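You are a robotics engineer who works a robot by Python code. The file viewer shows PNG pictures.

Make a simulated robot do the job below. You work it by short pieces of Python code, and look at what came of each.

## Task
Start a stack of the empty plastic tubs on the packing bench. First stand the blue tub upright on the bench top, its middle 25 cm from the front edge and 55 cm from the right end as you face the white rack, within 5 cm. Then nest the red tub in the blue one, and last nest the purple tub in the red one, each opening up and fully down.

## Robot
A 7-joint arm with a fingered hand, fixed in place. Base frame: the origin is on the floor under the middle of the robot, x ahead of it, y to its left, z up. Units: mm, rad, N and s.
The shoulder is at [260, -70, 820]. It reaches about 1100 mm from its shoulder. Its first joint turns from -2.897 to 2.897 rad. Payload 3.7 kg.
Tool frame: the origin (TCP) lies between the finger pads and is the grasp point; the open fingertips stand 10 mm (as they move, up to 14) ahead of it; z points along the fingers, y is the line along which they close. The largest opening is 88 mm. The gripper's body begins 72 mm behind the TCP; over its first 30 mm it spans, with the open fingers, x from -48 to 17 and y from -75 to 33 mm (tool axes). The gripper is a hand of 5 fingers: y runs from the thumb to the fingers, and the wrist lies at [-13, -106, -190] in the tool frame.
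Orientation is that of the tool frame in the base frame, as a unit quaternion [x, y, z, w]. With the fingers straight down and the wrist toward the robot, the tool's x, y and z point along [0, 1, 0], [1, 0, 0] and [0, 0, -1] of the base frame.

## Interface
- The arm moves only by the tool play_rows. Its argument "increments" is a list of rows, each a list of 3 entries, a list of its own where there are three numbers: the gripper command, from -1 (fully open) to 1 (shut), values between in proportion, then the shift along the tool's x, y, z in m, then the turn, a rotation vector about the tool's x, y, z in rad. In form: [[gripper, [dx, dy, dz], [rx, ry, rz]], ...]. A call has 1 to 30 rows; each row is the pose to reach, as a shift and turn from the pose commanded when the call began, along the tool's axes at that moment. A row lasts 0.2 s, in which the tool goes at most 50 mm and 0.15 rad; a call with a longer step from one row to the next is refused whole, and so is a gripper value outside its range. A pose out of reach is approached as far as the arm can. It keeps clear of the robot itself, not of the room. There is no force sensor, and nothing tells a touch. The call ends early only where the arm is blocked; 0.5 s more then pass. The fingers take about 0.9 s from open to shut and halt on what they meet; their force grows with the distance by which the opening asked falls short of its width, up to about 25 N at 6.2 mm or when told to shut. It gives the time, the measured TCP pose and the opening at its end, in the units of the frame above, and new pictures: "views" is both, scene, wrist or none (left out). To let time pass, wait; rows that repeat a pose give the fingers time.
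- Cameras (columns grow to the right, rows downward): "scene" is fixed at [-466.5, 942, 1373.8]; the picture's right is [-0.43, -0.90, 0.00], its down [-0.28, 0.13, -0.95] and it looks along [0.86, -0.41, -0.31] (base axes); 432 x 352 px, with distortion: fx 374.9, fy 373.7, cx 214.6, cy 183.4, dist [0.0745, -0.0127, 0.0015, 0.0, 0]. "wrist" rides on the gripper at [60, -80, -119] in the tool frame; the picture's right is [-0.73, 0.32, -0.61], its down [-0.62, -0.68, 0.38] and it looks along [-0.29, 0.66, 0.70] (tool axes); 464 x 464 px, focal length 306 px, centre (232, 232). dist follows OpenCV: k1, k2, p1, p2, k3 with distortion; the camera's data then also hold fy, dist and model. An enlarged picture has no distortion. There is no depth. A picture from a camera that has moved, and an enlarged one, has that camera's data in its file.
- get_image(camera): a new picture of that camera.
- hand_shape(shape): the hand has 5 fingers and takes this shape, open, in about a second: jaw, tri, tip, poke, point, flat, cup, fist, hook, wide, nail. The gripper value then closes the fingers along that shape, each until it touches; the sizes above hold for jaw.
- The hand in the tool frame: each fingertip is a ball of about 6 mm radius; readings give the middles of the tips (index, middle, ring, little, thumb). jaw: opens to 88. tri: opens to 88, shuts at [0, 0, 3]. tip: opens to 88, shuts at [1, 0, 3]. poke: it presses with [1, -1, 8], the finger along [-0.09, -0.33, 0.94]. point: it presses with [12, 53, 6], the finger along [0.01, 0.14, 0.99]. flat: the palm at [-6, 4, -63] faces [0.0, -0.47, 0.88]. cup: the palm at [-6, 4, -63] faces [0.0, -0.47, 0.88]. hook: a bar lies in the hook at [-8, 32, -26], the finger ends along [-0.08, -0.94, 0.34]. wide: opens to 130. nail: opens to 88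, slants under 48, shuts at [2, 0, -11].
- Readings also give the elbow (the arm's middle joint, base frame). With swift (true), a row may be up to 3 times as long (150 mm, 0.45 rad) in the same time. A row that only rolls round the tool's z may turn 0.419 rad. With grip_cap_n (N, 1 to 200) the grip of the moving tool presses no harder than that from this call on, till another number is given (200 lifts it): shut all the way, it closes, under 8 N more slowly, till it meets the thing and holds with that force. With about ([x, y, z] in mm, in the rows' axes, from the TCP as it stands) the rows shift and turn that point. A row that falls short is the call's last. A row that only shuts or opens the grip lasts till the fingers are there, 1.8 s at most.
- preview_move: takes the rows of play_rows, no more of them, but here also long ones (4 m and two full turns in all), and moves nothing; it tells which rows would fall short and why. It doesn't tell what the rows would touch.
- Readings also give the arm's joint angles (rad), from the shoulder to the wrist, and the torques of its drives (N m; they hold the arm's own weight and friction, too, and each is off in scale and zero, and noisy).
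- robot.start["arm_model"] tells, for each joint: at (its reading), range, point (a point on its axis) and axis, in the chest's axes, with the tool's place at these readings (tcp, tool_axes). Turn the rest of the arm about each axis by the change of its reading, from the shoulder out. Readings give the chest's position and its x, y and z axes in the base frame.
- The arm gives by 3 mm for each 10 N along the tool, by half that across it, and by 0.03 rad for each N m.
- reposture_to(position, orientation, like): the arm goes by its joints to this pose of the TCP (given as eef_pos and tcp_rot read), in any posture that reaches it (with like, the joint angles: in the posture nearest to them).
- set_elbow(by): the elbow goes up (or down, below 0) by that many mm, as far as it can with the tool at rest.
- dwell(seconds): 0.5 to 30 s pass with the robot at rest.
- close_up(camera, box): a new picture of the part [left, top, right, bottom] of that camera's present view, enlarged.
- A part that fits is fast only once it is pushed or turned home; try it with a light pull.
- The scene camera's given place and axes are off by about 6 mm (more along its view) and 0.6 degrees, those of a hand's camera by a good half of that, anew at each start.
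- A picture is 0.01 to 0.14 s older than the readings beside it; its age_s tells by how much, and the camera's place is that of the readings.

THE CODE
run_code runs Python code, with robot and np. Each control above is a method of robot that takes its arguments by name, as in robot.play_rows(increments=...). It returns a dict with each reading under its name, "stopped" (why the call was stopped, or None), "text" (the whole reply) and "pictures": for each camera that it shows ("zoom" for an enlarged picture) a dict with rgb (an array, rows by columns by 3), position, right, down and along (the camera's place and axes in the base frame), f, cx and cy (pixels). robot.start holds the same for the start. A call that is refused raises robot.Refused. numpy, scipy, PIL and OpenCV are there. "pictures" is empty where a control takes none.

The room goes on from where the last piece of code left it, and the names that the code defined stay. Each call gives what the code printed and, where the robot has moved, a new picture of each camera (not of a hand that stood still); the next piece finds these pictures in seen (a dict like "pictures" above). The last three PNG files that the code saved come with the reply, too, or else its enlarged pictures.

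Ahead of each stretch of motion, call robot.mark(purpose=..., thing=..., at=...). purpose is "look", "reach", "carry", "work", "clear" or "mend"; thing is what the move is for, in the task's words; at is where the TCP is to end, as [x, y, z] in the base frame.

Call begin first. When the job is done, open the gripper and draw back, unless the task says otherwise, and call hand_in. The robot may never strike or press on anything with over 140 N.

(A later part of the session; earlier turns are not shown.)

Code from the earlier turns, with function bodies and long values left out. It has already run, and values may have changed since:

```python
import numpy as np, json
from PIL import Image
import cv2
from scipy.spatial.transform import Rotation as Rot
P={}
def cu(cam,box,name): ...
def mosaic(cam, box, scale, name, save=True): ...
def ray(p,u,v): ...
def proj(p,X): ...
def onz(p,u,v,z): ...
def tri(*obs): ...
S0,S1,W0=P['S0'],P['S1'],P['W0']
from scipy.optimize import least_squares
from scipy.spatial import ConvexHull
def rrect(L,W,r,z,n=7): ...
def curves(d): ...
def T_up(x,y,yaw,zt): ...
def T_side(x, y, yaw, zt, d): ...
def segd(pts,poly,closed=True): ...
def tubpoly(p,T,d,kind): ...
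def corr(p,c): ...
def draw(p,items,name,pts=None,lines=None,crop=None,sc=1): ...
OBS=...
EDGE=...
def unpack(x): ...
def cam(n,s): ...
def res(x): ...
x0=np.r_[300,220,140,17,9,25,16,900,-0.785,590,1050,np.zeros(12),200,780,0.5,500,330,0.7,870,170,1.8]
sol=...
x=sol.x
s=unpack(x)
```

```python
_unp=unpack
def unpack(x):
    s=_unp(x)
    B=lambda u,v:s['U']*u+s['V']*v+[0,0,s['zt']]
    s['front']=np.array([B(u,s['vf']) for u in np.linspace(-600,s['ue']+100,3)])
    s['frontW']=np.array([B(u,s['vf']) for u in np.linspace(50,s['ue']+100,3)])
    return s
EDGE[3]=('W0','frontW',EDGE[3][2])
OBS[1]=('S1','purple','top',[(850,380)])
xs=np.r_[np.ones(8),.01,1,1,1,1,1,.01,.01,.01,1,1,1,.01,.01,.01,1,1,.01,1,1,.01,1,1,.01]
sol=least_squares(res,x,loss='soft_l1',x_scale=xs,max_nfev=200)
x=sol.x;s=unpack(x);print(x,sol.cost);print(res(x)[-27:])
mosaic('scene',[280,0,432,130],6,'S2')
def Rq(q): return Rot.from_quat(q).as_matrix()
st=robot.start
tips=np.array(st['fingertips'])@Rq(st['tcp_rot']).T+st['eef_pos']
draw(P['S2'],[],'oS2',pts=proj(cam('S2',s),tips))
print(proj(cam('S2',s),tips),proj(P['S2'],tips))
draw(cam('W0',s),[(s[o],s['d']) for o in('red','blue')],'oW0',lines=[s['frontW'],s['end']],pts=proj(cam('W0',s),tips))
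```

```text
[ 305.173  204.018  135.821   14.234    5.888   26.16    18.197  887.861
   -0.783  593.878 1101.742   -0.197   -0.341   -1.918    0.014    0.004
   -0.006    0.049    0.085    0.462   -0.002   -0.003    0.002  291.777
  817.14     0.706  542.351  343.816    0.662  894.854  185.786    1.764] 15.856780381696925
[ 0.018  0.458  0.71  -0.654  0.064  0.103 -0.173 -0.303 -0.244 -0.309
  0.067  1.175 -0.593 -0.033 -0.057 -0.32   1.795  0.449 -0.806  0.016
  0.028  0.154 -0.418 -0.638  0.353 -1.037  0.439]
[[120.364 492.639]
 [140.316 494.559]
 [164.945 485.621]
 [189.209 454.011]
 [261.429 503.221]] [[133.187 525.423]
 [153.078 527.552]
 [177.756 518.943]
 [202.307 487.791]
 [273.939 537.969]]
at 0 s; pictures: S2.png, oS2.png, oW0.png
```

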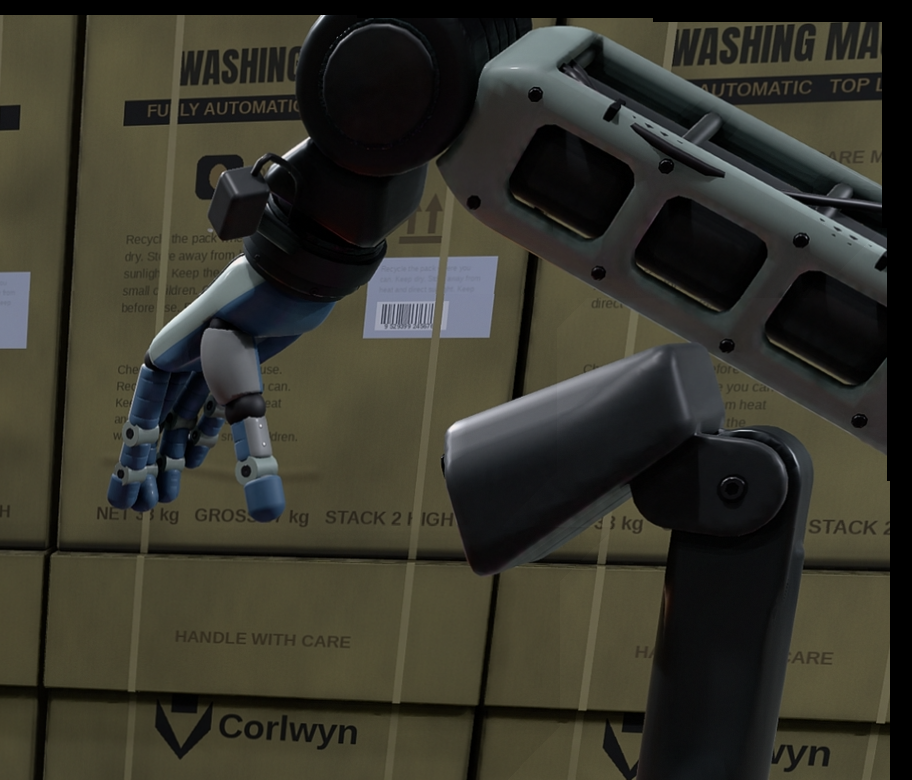

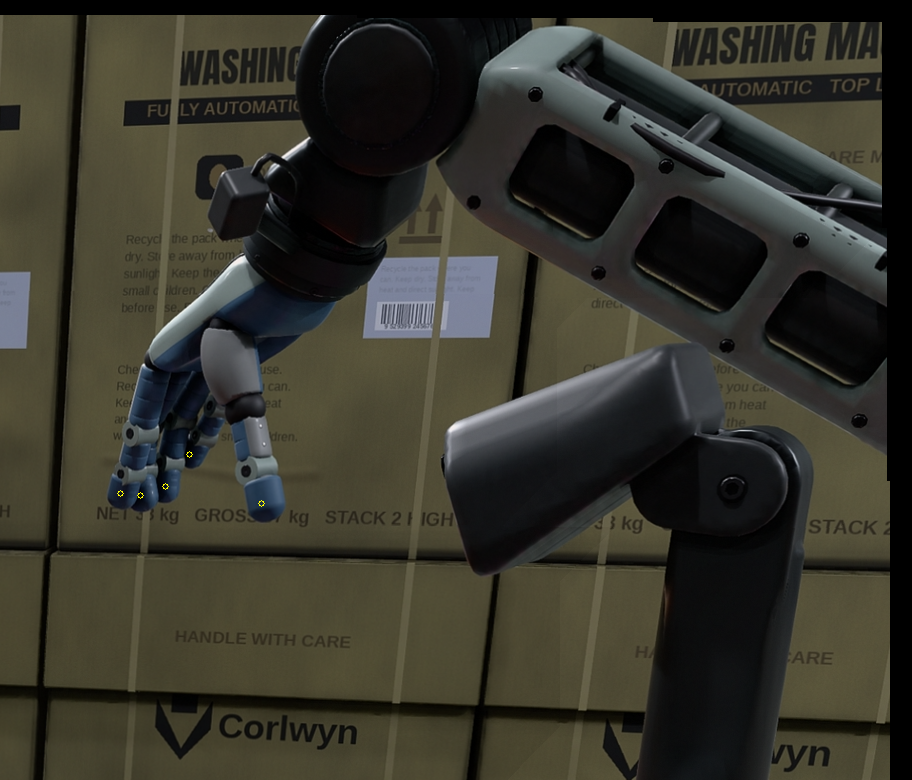

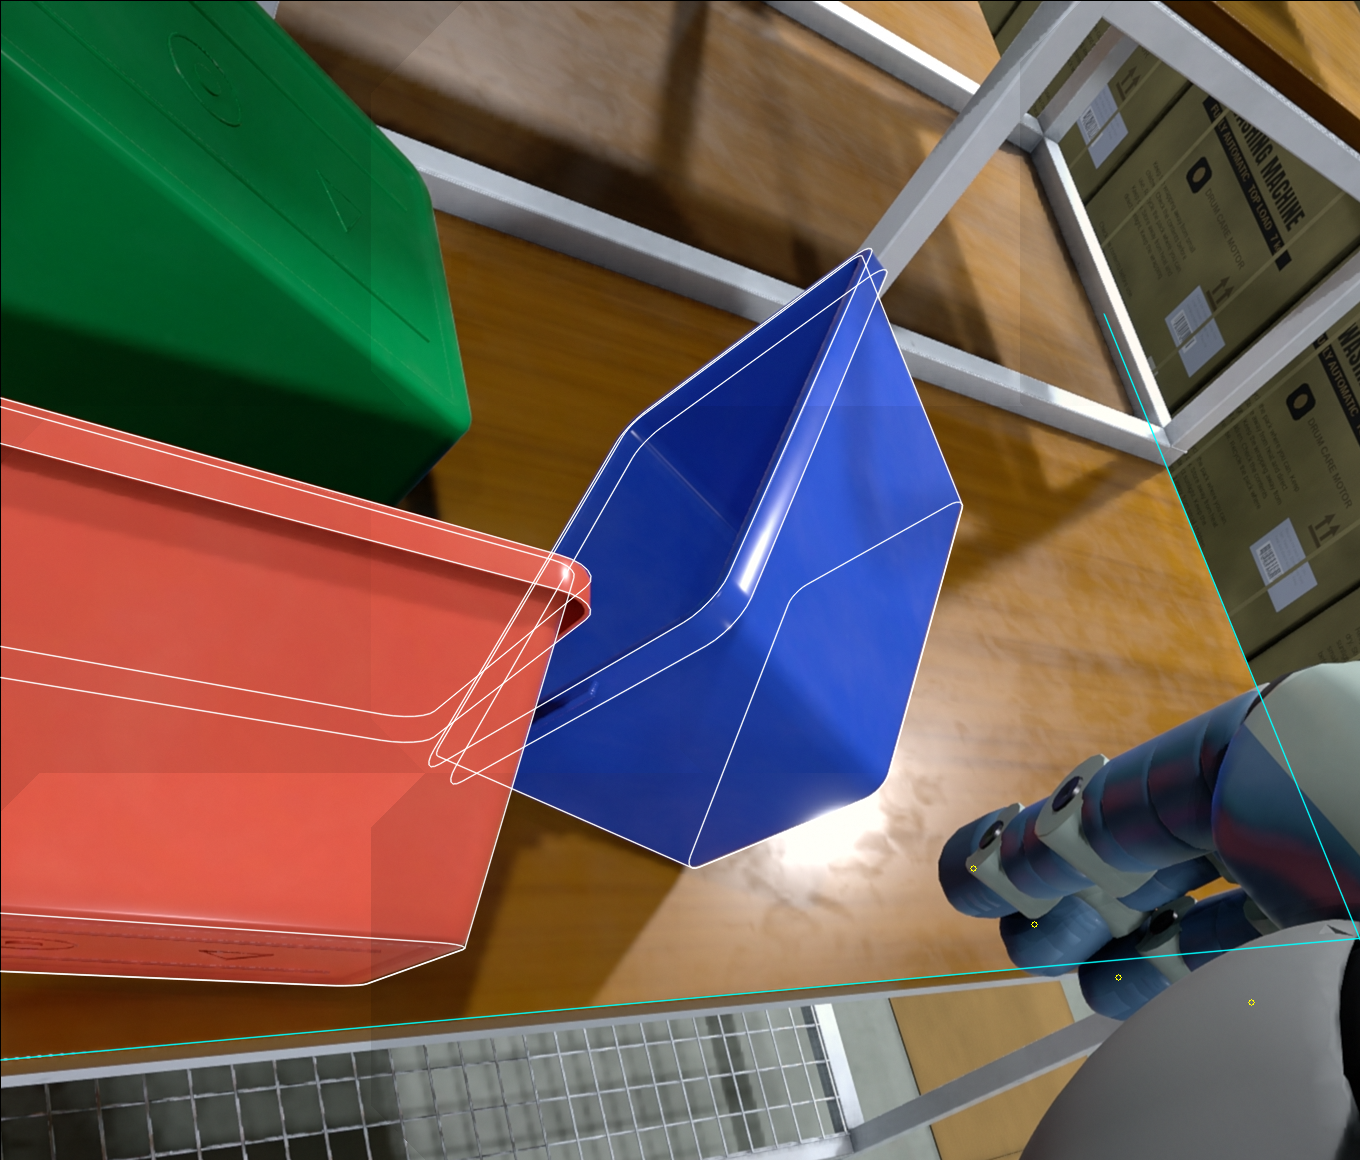

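```python
TIPOBS=[(0,(121,496)),(1,(143,498)),(2,(167,489)),(4,(265,505))]
_res=res
def res(x):
    s=unpack(x); pj=proj(cam('S2',s),tips)
    return np.r_[_res(x),np.concatenate([(pj[i]-q)/5 for i,q in TIPOBS])]
sol=least_squares(res,x,loss='soft_l1',x_scale=xs,max_nfev=200)
x=sol.x;s=unpack(x);print(x,sol.cost)
J=sol.jac;print(np.sqrt(np.diag(np.linalg.inv(J.T@J))))
d=s['d'];zt=s['zt'];U,V=s['U'],s['V']
cS0,cS1,cW0=cam('S0',s),cam('S1',s),cam('W0',s)
def fit_tub(obs,T0,upright=False,w=2.5,prior=None):
    R0,t0=T0
    def mk(a):
        if upright: return Rot.from_euler('z',a[2]).as_matrix()@R0,t0+[a[0],a[1],0]
        return Rot.from_rotvec(a[3:]).as_matrix()@R0,t0+a[:3]
    def f(a):
        r=[segd(np.array(pp,float),tubpoly(p,mk(a),d,k))/w for p,k,pp in obs]
        if prior is not None: r.append(a/np.array(prior))
        return np.concatenate(r)
    so=least_squares(f,np.zeros(3 if upright else 6),loss='soft_l1',x_scale=[1,1,.01] if upright else [1,1,1,.01,.01,.01])
    print('fit',so.cost,so.x,np.abs(so.fun).max()*w)
    return mk(so.x)
c=onz(cS0,390,410,zt+136)
yel=fit_tub([(cS0,'lip',[(160,353),(300,348),(110,395),(53,475),(120,506),(400,496),(680,483),(703,420)]),(cS0,'body',[(92,530),(675,530),(658,625)])],T_up(c[0],c[1],1.2,zt),True)
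c=onz(cS0,620,200,1060)
R0=Rot.from_euler('z',-0.4).as_matrix()@Rot.from_euler('y',0.45).as_matrix()@Rot.from_euler('x',np.pi).as_matrix()
gre=fit_tub([(cS0,'lip',[(368,302),(363,322),(385,336)]),(cS0,'lipb',[(420,305),(650,335)]),(cS0,'body',[(400,280),(485,125),(520,112),(690,128),(760,170),(830,240)]),
 (cW0,'body',[(290,30),(410,160),(440,230),(470,410),(450,447),(410,492)]),(cW0,'bot',[(50,105),(300,300)])],(R0,np.array([850,560,1070.])))
print(yel,gre)
def uv(X): X=np.atleast_2d(X);return np.c_[X@U,X@V,X[:,2]]
for n,a,b in [('rail corner',None,(1170,468)),('rail1',None,(440,210)),('rail2',None,(920,380))]:
    print(n,uv(onz(cW0,*b,zt)))
for n in('S0','W0'): draw(cam(n,s),[(yel,d),(gre,d)] if n=='S0' else [(gre,d)],'o'+n)
mosaic('scene',[60,0,240,170],5,'S3')
```

```text
[ 305.058  203.946  135.671   14.229    5.899   26.131   18.241  889.271
   -0.783  594.689 1101.997    0.51    -0.289   -0.881    0.014    0.004
   -0.006    0.472    0.633    1.275   -0.002   -0.004    0.002  292.087
  817.523    0.707  542.797  344.606    0.662  895.245  186.85     1.765] 16.122898987436113
[ 2.767  1.766  1.096  0.568  0.834  0.848  1.902  3.436  0.004  2.085
 13.13   5.364  5.117  2.283  0.003  0.003  0.004  2.651  2.485  2.038
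  0.004  0.003  0.004  3.867  3.509  0.009  3.474  2.505  0.005  5.603
  3.381  0.006]
fit 1.4693470918034537 [ 15.342 -10.089  -0.001] 2.462815924103189
fit 1.8327807395896276 [-92.3   -81.831  16.409   0.075   0.042  -0.407] 2.7960212860964555
(array([[ 0.363, -0.932,  0.   ],
       [ 0.932,  0.363,  0.   ],
       [ 0.   ,  0.   ,  1.   ]]), array([622.299, 686.453, 889.271])) (array([[ 0.611, -0.723, -0.323],
       [-0.612, -0.69 ,  0.386],
       [-0.502, -0.038, -0.864]]), array([ 757.7  ,  478.169, 1086.409]))
rail corner [[1108.043 1101.796  889.271]]
rail1 [[ 385.185 1102.999  889.271]]
rail2 [[ 772.653 1101.942  889.271]]
at 0 s; pictures: oS0.png, oW0.png, S3.png
```

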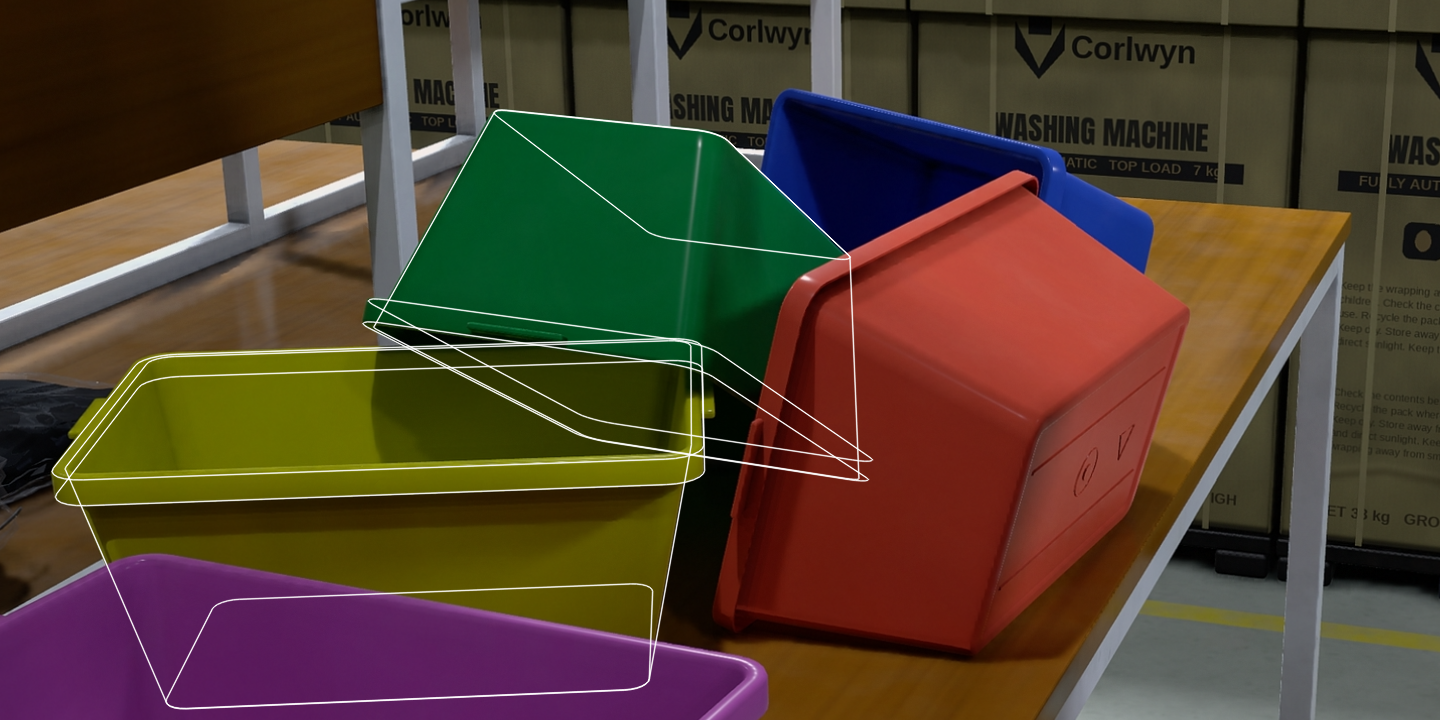

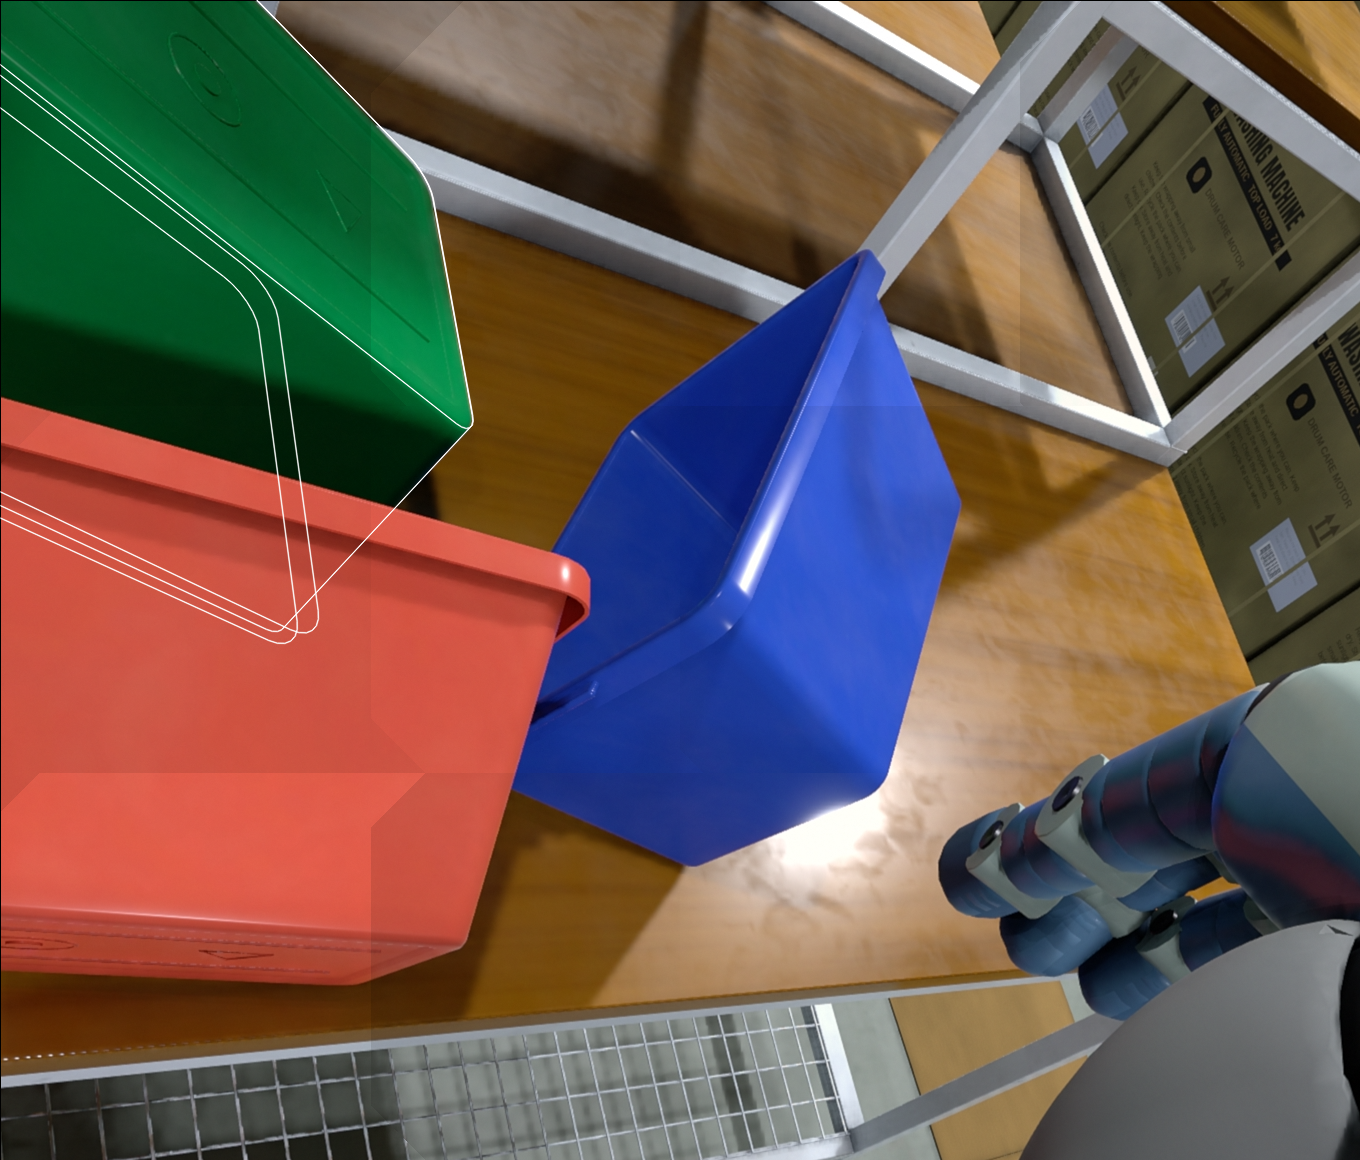

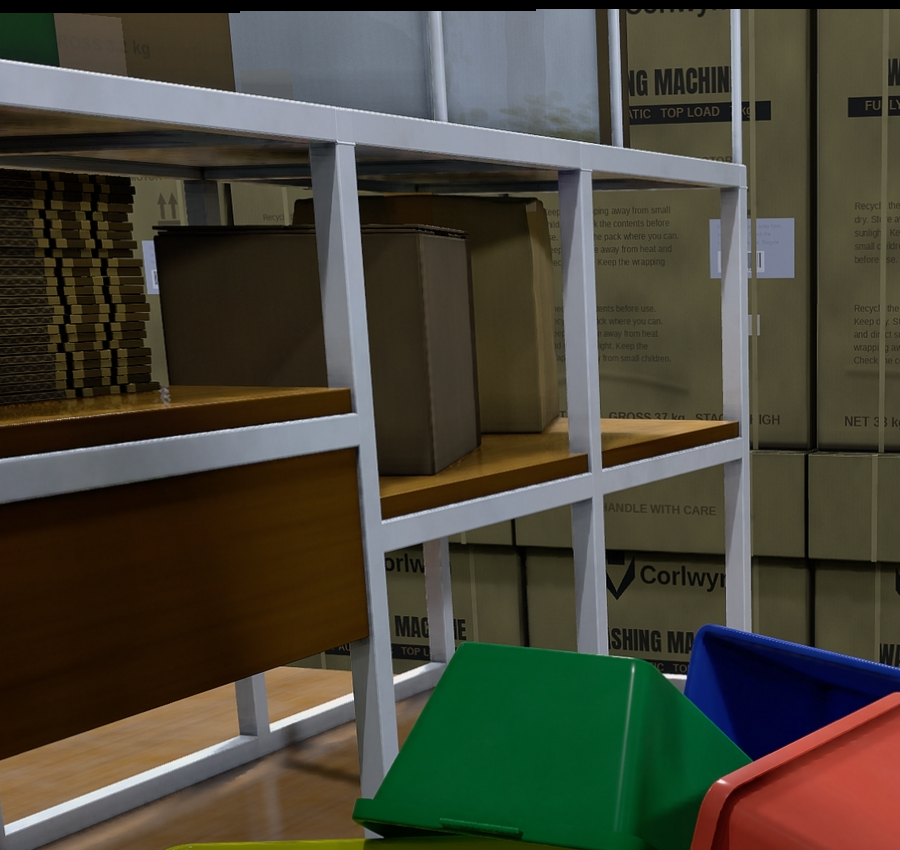

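```python
from scipy.spatial import cKDTree
def tubpts(T,step=5):
    L,W,H,hl,lw,tp,r=d
    out=[]
    def dens(c):
        c2=np.roll(c,-1,0);o=[]
        for a,b in zip(c,c2):
            n=max(1,int(np.linalg.norm(b-a)/step));o.append(a+(b-a)*np.arange(n)[:,None]/n)
        return np.vstack(o)
    for z in np.linspace(0,H,int(H/step)):
        k=2*lw+2*tp*(1-z/H); out.append(dens(rrect(L-k,W-k,r-lw,z,4)))
    for z in(H-hl,H-hl/2,H-1): out.append(dens(rrect(L,W,r,z,4)))
    l,w=L-2*lw-2*tp,W-2*lw-2*tp
    g=np.array([[a,b,0] for a in np.arange(-l/2,l/2,8) for b in np.arange(-w/2,w/2,8)]);out.append(g)
    out.append(np.array([[sx*(L/2+8),b,H-9] for sx in(-1,1) for b in np.arange(-35,36,5)]))
    return np.vstack(out)@T[0].T+T[1]
TUB=dict(blue=s['blue'],red=s['red'],purple=s['purple'],yellow=yel,green=gre)
TGT=U*(s['ue']-550)+V*(s['vf']+250)+[0,0,zt]; print('target',TGT)
names=list(TUB)
for i,a in enumerate(names):
    pa=tubpts(TUB[a]);print(a,uv(pa).min(0),uv(pa).max(0),[(b,round(cKDTree(pa).query(tubpts(TUB[b]))[0].min())) for b in names[i+1:]])
COL=dict(blue=(60,60,255),red=(255,50,50),purple=(200,0,200),yellow=(190,190,0),green=(0,160,0),t=(0,0,0))
def topmap(tubs,extra=None,name='map'):
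    im=np.full((1300,1800,3),255,np.uint8)
    px=lambda X:np.round(np.c_[uv(X)[:,0]+650,1200-uv(X)[:,1]]).astype(np.int32)
    for n,T in tubs:
        C=curves(d)
        for k in('top','lipb','bot'): cv2.polylines(im,[px(C[k]@T[0].T+T[1])],True,COL[n],2 if k=='top' else 1)
    for v in(s['vf'],1102): cv2.polylines(im,[px(np.array([U*-650+V*v,U*s['ue']+V*v]))],False,(0,0,0),1)
    cv2.circle(im,tuple(map(int,px(np.array([260,-70,0.]))[0])),70,(0,0,0),2)
    for e in extra or []: cv2.polylines(im,[px(np.array(e))],False,(0,150,150),2)
    Image.fromarray(im).save(name+'.png')
topmap(list(TUB.items())+[('t',T_up(TGT[0],TGT[1],s['th'],zt))])
AM=robot.start['arm_model']
CP=np.array(robot.start['chest position']);CA=np.array(robot.start['chest axes']).T
q0=np.array(AM['at']);JP=np.array(AM['point'])@CA.T+CP;JA=np.array(AM['axis'])@CA.T;JA/=np.linalg.norm(JA,axis=1)[:,None]
TP0=CA@np.array(AM['tcp'])+CP;TR0=Rot.from_matrix(CA@np.array(AM['tool_axes']).T).as_matrix();RNG=np.array(AM['range'])
def fk(q,full=False):
    R=np.eye(3);t=np.zeros(3);pts=[];ax=[]
    for i in range(7):
        pts.append(R@JP[i]+t);ax.append(R@JA[i])
        Ri=Rot.from_rotvec(JA[i]*(q[i]-q0[i])).as_matrix()
        t=R@(JP[i]-Ri@JP[i])+t;R=R@Ri
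    if full: return R@TR0,R@TP0+t,np.array(pts),np.array(ax)
    return R@TR0,R@TP0+t
print(fk(np.array(robot.start['joint angles']),True))
```

```text
target [987.078 209.466 889.271]
blue [306.091 645.445 889.271] [ 599.035  965.137 1089.848] [('red', 7), ('purple', 587), ('yellow', 251), ('green', 70)]
red [ -5.536 577.62  889.271] [ 315.228  781.781 1089.848] [('purple', 264), ('yellow', 18), ('green', 24)]
purple [-482.103  622.708  889.271] [-256.998  948.394 1024.942] [('yellow', 98), ('green', 258)]
yellow [-191.566  750.853  889.271] [ 105.527 1100.225 1024.942] [('green', 2)]
green [ -3.355 776.588 890.345] [ 305.555  981.751 1149.507] []
(array([[ 0.001,  1.   , -0.001],
       [ 1.   , -0.001, -0.   ],
       [-0.   , -0.001, -1.   ]]), array([ 447.695,  180.807, 1294.013]), array([[ 260.432,  -69.   ,  661.3  ],
       [ 260.428,  -69.   ,  821.3  ],
       [ 194.347,  -67.783,  944.564],
       [  71.864,  -43.286, 1249.092],
       [ 142.817,   23.286, 1348.068],
       [ 341.884,  168.302, 1483.881],
       [ 383.994,  168.26 , 1427.913]]), array([[ 0.   ,  0.   , -1.   ],
       [ 0.019,  1.   , -0.   ],
       [-0.472,  0.009,  0.881],
       [-0.452,  0.856, -0.251],
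       [ 0.708,  0.516,  0.483],
       [-0.412,  0.857, -0.311],
       [ 0.601, -0.001, -0.799]]))
at 0 s; pictures: map.png
```

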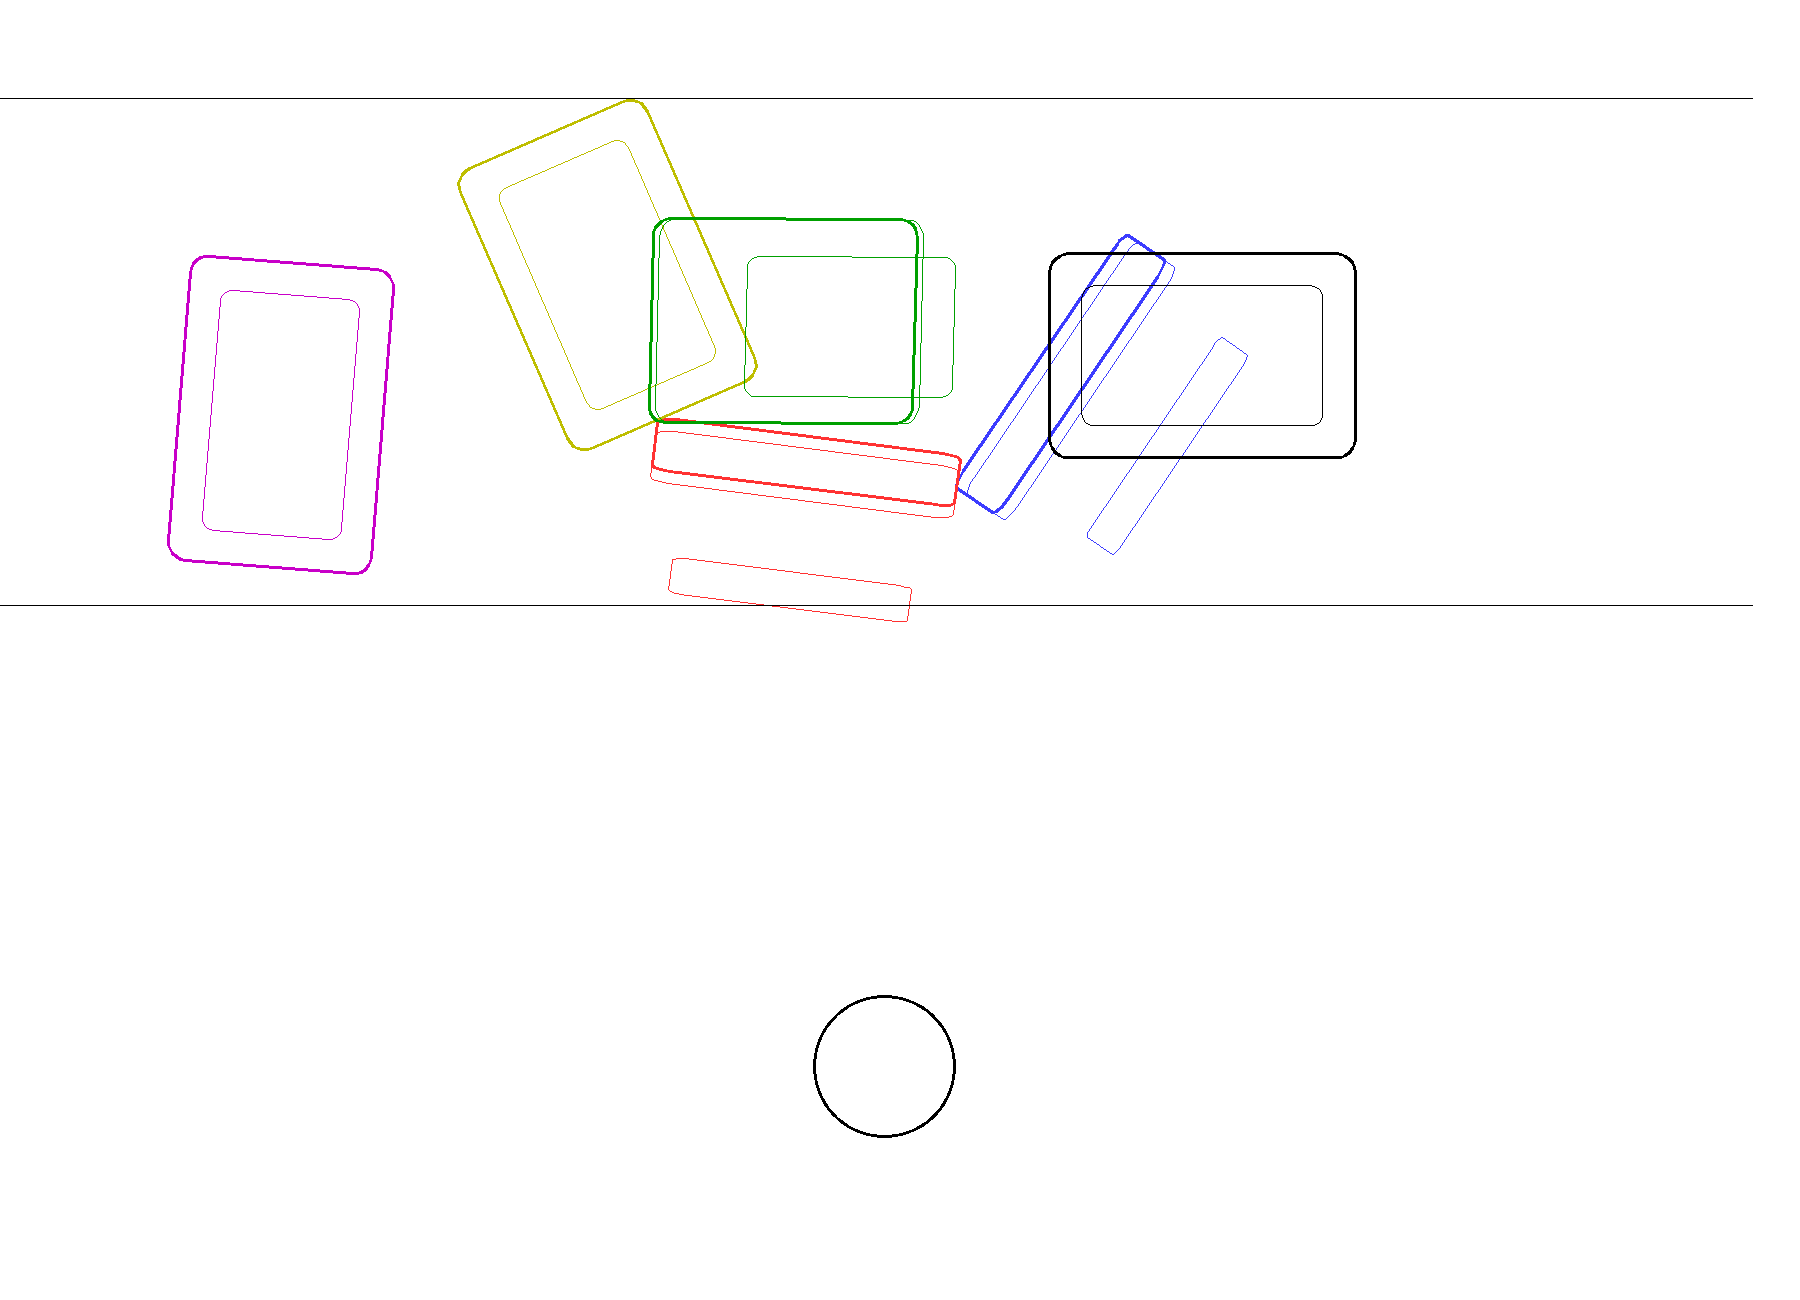

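```python
L_,W_,H_,hl_,lw_,tp_,r_=d
tau=np.arctan2(tp_,H_)
def grasp_in_tub(alpha,beta,depth=27,xoff=0,side=1):
    w=np.array([0,-np.sin(tau),-np.cos(tau)]);n=np.array([0,np.cos(tau),-np.sin(tau)])
    a=np.radians(alpha)
    z=w*np.cos(a)-n*np.sin(a);y=-n*np.cos(a)-w*np.sin(a);R=np.c_[np.cross(y,z),y,z]
    R=Rot.from_rotvec(-n*np.radians(beta)).as_matrix()@R
    p=np.array([xoff,W_/2-lw_-1.2,H_])+w*depth-R@np.array([0,0,3.])
    if side<0: F=np.diag([-1,-1,1.]);R=F@R;p=F@p
    return R,p
def mul(A,B): return A[0]@B[0],A[0]@B[1]+A[1]
def inv(A): return A[0].T,-A[0].T@A[1]
def ik(T,qi,iters=60,mid=0.02):
    q=np.array(qi,float)
    for _ in range(iters):
        R,p,pts,ax=fk(q,True)
        e=np.r_[(T[1]-p)/300,Rot.from_matrix(T[0]@R.T).as_rotvec()]
        Jm=np.vstack([np.cross(ax,p-pts).T/300,ax.T])
        Ji=Jm.T@np.linalg.inv(Jm@Jm.T+1e-4*np.eye(6))
        c=(q-RNG.mean(1))/(RNG[:,1]-RNG[:,0])*2
        dq=Ji@e-(np.eye(7)-Ji@Jm)@(mid*c**5*5)
        q=np.clip(q+dq*min(1,0.3/(np.abs(dq).max()+1e-9)),RNG[:,0],RNG[:,1])
    R,p=fk(q)
    return q,np.linalg.norm(T[1]-p),np.linalg.norm(Rot.from_matrix(T[0]@R.T).as_rotvec())
OPEN=np.array([[5,49,2],[-9,50,3],[-23,50,0],[-36,48,-16],[0,-50,1.]]);SHUT=np.array([[5,6,3],[-9,6,3],[-23,6,0],[-36,8,-10],[0,-7,3.]])
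BASE=np.array([[8,22,-72],[-9,23,-74],[-24,21,-74],[-39,16,-78],[3,-42,-80.]])
def hand(g):
    k=(g+1)/2;tp=OPEN*(1-k)+SHUT*k;S=[]
    for i in range(5):
        for t in np.linspace(0,1,9):
            c=tp[i]*(1-t)+BASE[i]*t;c[1]+=(6 if i<4 else -5)*np.sin(np.pi*t)*k
            S.append(np.r_[c,(7+2*t) if i<4 else 7+9*t])
    for xx in(5,-14,-33):
        for t in np.linspace(0,1,5): S.append([xx,15-55*t,-80-32*t,15+8*t])
    S+=[[-13,-55,-122,42],[-13,-80,-155,45],[-13,-106,-190,62],[62,-85,-128,28]]
    return np.array(S)
def clear(T,g,pts_tree):
    S=hand(g);c=S[:,:3]@T[0].T+T[1];dd=pts_tree.query(c)[0]-S[:,3];i=dd.argmin();return round(dd[i],1),int(i)
TREE={n:cKDTree(tubpts(T,3)) for n,T in TUB.items()}
qs=np.array(robot.start['joint angles'])
for n in('blue','red'):
  for al in(10,15,20):
    for be in(-20,-10,0,10,20):
        T=mul(TUB[n],grasp_in_tub(al,be));q,ep,er=ik(T,qs,150)
        wr=T[0]@[-13,-106,-190]+T[1]
        print(n,al,be,q,round(ep),round(er,3),round(np.linalg.norm(wr-[260,-69,821])),'green',clear(T,-0.2,TREE['green']))
```

```text
blue 10 -20 [-0.5    0.549  0.228  0.965 -0.465  1.553 -1.378] 0 0.0 820 green (np.float64(91.8), 8)
blue 10 -10 [-0.59   0.639  0.041  0.792 -0.345  1.715 -1.336] 0 0.0 845 green (np.float64(95.2), 8)
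blue 10 0 [-0.623  0.761 -0.101  0.571 -0.227  1.911 -1.283] 0 0.0 869 green (np.float64(99.4), 7)
blue 10 10 [-0.591  0.847 -0.072  0.41  -0.214  1.987 -1.17 ] 12 0.104 890 green (np.float64(104.3), 7)
blue 10 20 [-0.482  0.908  0.497  0.335 -0.625  1.992 -0.926] 33 0.268 908 green (np.float64(110.1), 6)
blue 15 -20 [-0.452  0.548  0.274  0.953 -0.402  1.55  -1.396] 0 0.0 822 green (np.float64(97.3), 7)
blue 15 -10 [-0.533  0.63   0.119  0.792 -0.306  1.706 -1.329] 0 0.0 845 green (np.float64(100.3), 7)
blue 15 0 [-0.571  0.738 -0.003  0.591 -0.208  1.885 -1.253] 0 0.0 867 green (np.float64(104.1), 6)
blue 15 10 [-0.534  0.885  0.125  0.304 -0.292  2.007 -1.126] 20 0.119 887 green (np.float64(108.6), 6)
blue 15 20 [-0.456  0.899  0.505  0.335 -0.543  1.996 -0.895] 28 0.217 903 green (np.float64(113.6), 5)
blue 20 -20 [-0.406  0.548  0.315  0.943 -0.335  1.548 -1.416] 0 0.0 823 green (np.float64(102.0), 6)
blue 20 -10 [-0.476  0.623  0.191  0.795 -0.262  1.692 -1.324] 0 0.0 845 green (np.float64(104.7), 6)
blue 20 0 [-0.516  0.717  0.092  0.617 -0.186  1.854 -1.226] 0 0.0 865 green (np.float64(108.0), 5)
blue 20 10 [-0.532  0.871 -0.008  0.32  -0.088  2.007 -1.123] 15 0.071 883 green (np.float64(112.0), 5)
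blue 20 20 [-0.434  0.889  0.49   0.335 -0.447  2.007 -0.874] 20 0.155 898 green (np.float64(116.4), 4)
red 10 -20 [-0.892  0.474  0.13   1.08  -0.2    1.921  0.026] 0 0.0 799 green (np.float64(16.8), 55)
red 10 -10 [-0.737  0.477  0.319  1.087 -0.155  1.914  0.208] 0 0.0 797 green (np.float64(19.5), 45)
red 10 0 [-0.576  0.481  0.514  1.116 -0.116  1.879  0.391] 0 0.0 792 green (np.float64(20.5), 45)
red 10 10 [-0.419  0.485  0.694  1.162 -0.076  1.817  0.562] 0 0.0 782 green (np.float64(23.7), 45)
red 10 20 [-0.277  0.484  0.84   1.224 -0.029  1.731  0.711] 0 0.0 769 green (np.float64(29.3), 45)
red 15 -20 [-0.809  0.436  0.262  1.131 -0.243  1.835  0.065] 0 0.0 789 green (np.float64(21.4), 55)
red 15 -10 [-0.677  0.441  0.407  1.138 -0.193  1.826  0.231] 0 0.0 787 green (np.float64(23.6), 45)
red 15 0 [-0.536  0.444  0.563  1.164 -0.149  1.793  0.397] 0 0.0 782 green (np.float64(24.7), 45)
red 15 10 [-0.397  0.445  0.711  1.207 -0.104  1.736  0.556] 0 0.0 773 green (np.float64(28.2), 45)
red 15 20 [-0.267  0.439  0.832  1.263 -0.053  1.659  0.698] 0 0.0 761 green (np.float64(34.2), 45)
red 20 -20 [-0.719  0.402  0.391  1.185 -0.282  1.748  0.1  ] 0 0.0 778 green (np.float64(26.9), 55)
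red 20 -10 [-0.608  0.407  0.502  1.192 -0.231  1.736  0.253] 0 0.0 776 green (np.float64(28.3), 45)
red 20 0 [-0.487  0.408  0.623  1.215 -0.183  1.705  0.408] 0 0.0 771 green (np.float64(29.4), 45)
red 20 10 [-0.366  0.406  0.739  1.254 -0.135  1.654  0.557] 0 0.0 763 green (np.float64(33.4), 45)
red 20 20 [-0.25   0.397  0.837  1.305 -0.08   1.584  0.693] 0 0.0 751 green (np.float64(39.6), 45)
at 0 s; pictures: none, as the robot has not moved
```

```python
from scipy.spatial.transform import Slerp
from scipy.interpolate import CubicSpline
CMD=(Rq(robot.start['tcp_rot']),np.array(robot.start['eef_pos']));GR=-1.0;LAST=robot.start
def meas(r): return Rq(r['tcp_rot']),np.array(r['eef_pos'])
def ang(A,B): return np.linalg.norm(Rot.from_matrix(A.T@B).as_rotvec())
def slerp(A,B,t): return A@Rot.from_rotvec(Rot.from_matrix(A.T@B).as_rotvec()*t).as_matrix()
def bez(pts,t):
    p=[np.array(a,float) for a in pts]
    while len(p)>1: p=[a*(1-t)+b*t for a,b in zip(p,p[1:])]
    return p[0]
def sm(t,a=0,b=1): t=np.clip((t-a)/(b-a),0,1);return t*t*(3-2*t)
def timed(fn,v=40,w=0.12,ein=2.0,eout=2.5):
    # fn(t)->(R,p,g); returns evenly paced poses with soft start and end
    ts=np.linspace(0,1,301);Ps=[fn(t) for t in ts]
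    vv=v if callable(v) else (lambda t:v)
    ds=np.array([max(np.linalg.norm(b[1]-a[1])/vv(t),ang(a[0],b[0])/w,1e-6) for t,a,b in zip(ts,Ps,Ps[1:])]);S=np.r_[0,np.cumsum(ds)]
    n=int(np.ceil(S[-1]+(ein+eout)/2-0.2));n=max(n,2)
    tt=np.linspace(0,n,n*50+1);sp=np.minimum(1,np.minimum((tt+1e-6)/max(ein,1e-6),(n-tt+1e-6)/max(eout,1e-6)));c=np.r_[0,np.cumsum((sp[1:]+sp[:-1])/2)];c*=S[-1]/c[-1]
    return [fn(float(np.interp(c[50*k],S,ts))) for k in range(1,n+1)]
def rows(path,base=None):
    R0,p0=base or CMD
    return [[float(np.clip(g,-1,1)),(R0.T@(p-p0)/1000).tolist(),Rot.from_matrix(R0.T@R).as_rotvec().tolist()] for R,p,g in path]
def play(path,views='both',**k):
    global CMD,GR,LAST
    assert len(path)<=30,len(path)
    r=robot.play_rows(increments=rows(path),views=views,**k);LAST=r
    CMD=(path[-1][0],path[-1][1]);GR=path[-1][2];M=meas(r)
    print('stopped',r['stopped'],'t',r['time_s'],'pos',M[1],'err',M[1]-CMD[1],'rot err',Rot.from_matrix(CMD[0].T@M[0]).as_rotvec(),'grip',r['grip_width'],'\n q',r['joint angles'],'tq',r['joint torques'],'elbow',r['elbow'],'\n tips',r['fingertips'])
    if r['stopped']: print(r['text'])
    return r
def check(path,names,Gh=None,q=None,every=1):
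    q=np.array(LAST['joint angles']) if q is None else q
    for i,(R,p,g) in enumerate(path):
        q,ep,er=ik((R,p),q,12,0.004)
        if i%every and i!=len(path)-1: continue
        o=f'{i} {np.round(p)} q{np.round(q,2)} e{ep:.0f} hand '+' '.join(f'{n[:3]}:{clear((R,p),g,TREE[n])[0]:.0f}' for n in names)
        if Gh is not None:
            tp=tubpts(mul((R,p),inv(Gh)),8)
            o+=' | tub '+' '.join(f'{n[:3]}:{TREE[n].query(tp)[0].min():.0f}' for n in names)+f' z{tp[:,2].min()-zt:.0f} vmax{(tp@V).max():.0f}'
        print(o)
    return q
Gb=grasp_in_tub(15,-10,28)
Tg=mul(TUB['blue'],Gb)
wdir=TUB['blue'][0]@np.array([0,-np.sin(tau),-np.cos(tau)])
Tpre=(Tg[0],Tg[1]-wdir*62)
A=CMD
f=lambda t:(slerp(A[0],Tpre[0],t),bez([A[1],[700,270,1270],Tpre[1]-wdir*40+[-30,0,60],Tpre[1]],t),-1+0.7*sm(t,.3,.9))
path=timed(f,42,0.125)
print(len(path),Tg[1],Tpre[1]);check(path,['blue','red','green'])
print(robot.preview_move(increments=rows(path+[(Tg[0],Tg[1],-.3)]))['text'])
```

```text
19 [ 882.005  251.667 1073.043] [ 871.239  306.498 1099.907]
0 [ 456.  185. 1292.] q[ 0.02 -0.47  0.57  1.47 -0.08  1.52  0.53] e0 hand blu:305 red:270 gre:358
1 [ 485.  196. 1289.] q[ 0.02 -0.4   0.6   1.44 -0.1   1.5   0.48] e0 hand blu:280 red:252 gre:334
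2 [ 524.  209. 1283.] q[ 0.02 -0.3   0.65  1.39 -0.14  1.49  0.42] e0 hand blu:246 red:222 gre:303
3 [ 562.  224. 1276.] q[ 0.02 -0.19  0.71  1.33 -0.19  1.49  0.35] e0 hand blu:215 red:194 gre:272
4 [ 599.  238. 1268.] q[ 0.   -0.07  0.77  1.27 -0.27  1.51  0.29] e0 hand blu:186 red:171 gre:244
5 [ 635.  251. 1258.] q[-0.03  0.05  0.83  1.19 -0.35  1.54  0.23] e0 hand blu:163 red:151 gre:218
6 [ 668.  264. 1247.] q[-0.09  0.17  0.86  1.11 -0.43  1.58  0.15] e0 hand blu:146 red:136 gre:195
7 [ 698.  275. 1236.] q[-0.15  0.27  0.87  1.03 -0.5   1.63  0.05] e0 hand blu:134 red:128 gre:176
8 [ 726.  286. 1224.] q[-0.21  0.37  0.86  0.94 -0.56  1.67 -0.06] e0 hand blu:124 red:124 gre:160
9 [ 752.  295. 1211.] q[-0.27  0.45  0.85  0.84 -0.61  1.73 -0.18] e0 hand blu:114 red:125 gre:146
10 [ 775.  302. 1197.] q[-0.33  0.53  0.83  0.75 -0.65  1.78 -0.31] e0 hand blu:105 red:128 gre:135
11 [ 796.  308. 1183.] q[-0.38  0.6   0.81  0.65 -0.69  1.83 -0.45] e0 hand blu:96 red:133 gre:126
12 [ 814.  312. 1169.] q[-0.43  0.67  0.79  0.55 -0.72  1.88 -0.6 ] e0 hand blu:86 red:138 gre:116
13 [ 830.  315. 1154.] q[-0.48  0.74  0.76  0.45 -0.75  1.93 -0.75] e0 hand blu:77 red:142 gre:107
14 [ 844.  316. 1140.] q[-0.52  0.79  0.73  0.37 -0.78  1.97 -0.9 ] e0 hand blu:69 red:146 gre:98
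15 [ 856.  314. 1125.] q[-0.54  0.83  0.7   0.32 -0.79  2.   -1.04] e0 hand blu:55 red:148 gre:90
16 [ 865.  311. 1111.] q[-0.53  0.84  0.69  0.36 -0.79  2.   -1.15] e0 hand blu:42 red:149 gre:86
17 [ 870.  308. 1103.] q[-0.51  0.83  0.68  0.41 -0.78  1.98 -1.21] e0 hand blu:33 red:148 gre:83
18 [ 871.  306. 1100.] q[-0.51  0.82  0.66  0.43 -0.76  1.97 -1.23] e0 hand blu:30 red:148 gre:82
every row is in reach
fingertips at the last pose, as now bent (base frame): [[870.0, 277.0, 1034.0], [883.0, 282.0, 1034.0], [895.0, 289.0, 1037.0], [903.0, 303.0, 1049.0], [891.0, 217.0, 1110.0]]
at 0 s; pictures: scene, wrist
```

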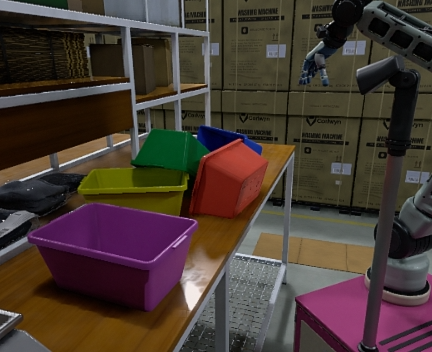

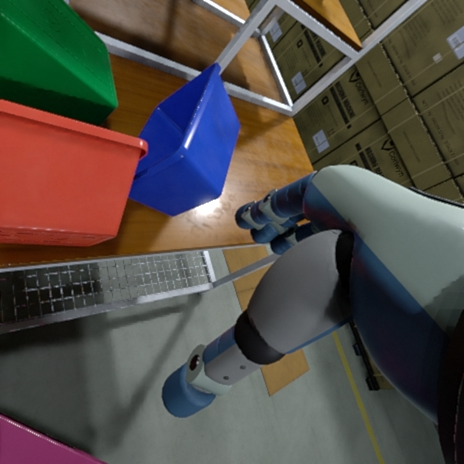

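```python
Gb=grasp_in_tub(15,-14,28,10)
Tg=mul(TUB['blue'],Gb)
Tpre=(Tg[0],Tg[1]-wdir*58)
f=lambda t:(slerp(A[0],Tpre[0],t),bez([A[1],[680,260,1250],Tpre[1]-wdir*25+[-45,0,40],Tpre[1]],t),-1+0.7*sm(t,.3,.9))
path=timed(f,42,0.125)
check(path,['blue','red','green'],every=2)
pv=robot.preview_move(increments=rows(path))['text'];print(pv)
if pv.startswith('every row'):
    robot.mark(purpose='reach',thing='blue tub',at=Tg[1].tolist())
    r=play(path)
    mosaic('wrist',[0,0,464,464],2.5,'W1');mosaic('scene',[150,60,300,230],6,'S4')
```

```text
0 [ 456.  185. 1291.] q[ 0.02 -0.47  0.57  1.47 -0.08  1.52  0.52] e0 hand blu:304 red:269 gre:358
2 [ 524.  208. 1276.] q[ 0.01 -0.31  0.64  1.42 -0.14  1.47  0.39] e0 hand blu:241 red:216 gre:299
4 [ 595.  234. 1254.] q[-0.01 -0.1   0.73  1.33 -0.24  1.46  0.24] e0 hand blu:177 red:159 gre:238
6 [ 658.  256. 1230.] q[-0.07  0.1   0.8   1.22 -0.37  1.5   0.09] e0 hand blu:131 red:118 gre:187
8 [ 713.  276. 1204.] q[-0.15  0.28  0.82  1.1  -0.48  1.56 -0.1 ] e0 hand blu:104 red:99 gre:148
10 [ 760.  291. 1177.] q[-0.24  0.43  0.82  0.96 -0.57  1.64 -0.33] e0 hand blu:85 red:101 gre:120
12 [ 799.  301. 1151.] q[-0.31  0.55  0.8   0.84 -0.63  1.72 -0.58] e0 hand blu:70 red:113 gre:101
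14 [ 831.  305. 1127.] q[-0.37  0.65  0.77  0.73 -0.69  1.79 -0.84] e0 hand blu:54 red:126 gre:87
16 [ 854.  304. 1106.] q[-0.41  0.71  0.74  0.67 -0.72  1.84 -1.09] e0 hand blu:35 red:135 gre:80
18 [ 862.  301. 1098.] q[-0.42  0.72  0.7   0.67 -0.72  1.85 -1.2 ] e0 hand blu:28 red:136 gre:79
every row is in reach
fingertips at the last pose, as now bent (base frame): [[849.0, 326.0, 1059.0], [862.0, 331.0, 1059.0], [874.0, 339.0, 1062.0], [880.0, 354.0, 1075.0], [872.0, 267.0, 1135.0]]
stopped None t 4.3 pos [ 862.4  296.8 1097.3] err [ 0.466 -4.158 -0.856] rot err [-0.    -0.     0.002] grip 58.5 
 q [-0.391, 0.731, 0.78, 0.67, -0.773, 1.859, -1.18] tq [0.21, -28.46, 3.44, -6.87, -0.12, -0.12, -0.02] elbow [557.6, 81.4, 1146.4] 
 tips [[5.4, 33.9, 2.5], [-9.2, 33.5, 3.0], [-22.9, 35.1, -0.1], [-35.5, 37.2, -11.2], [0.3, -35.6, 3.1]]
at 4 s; pictures: scene, wrist, W1.png, S4.png
```

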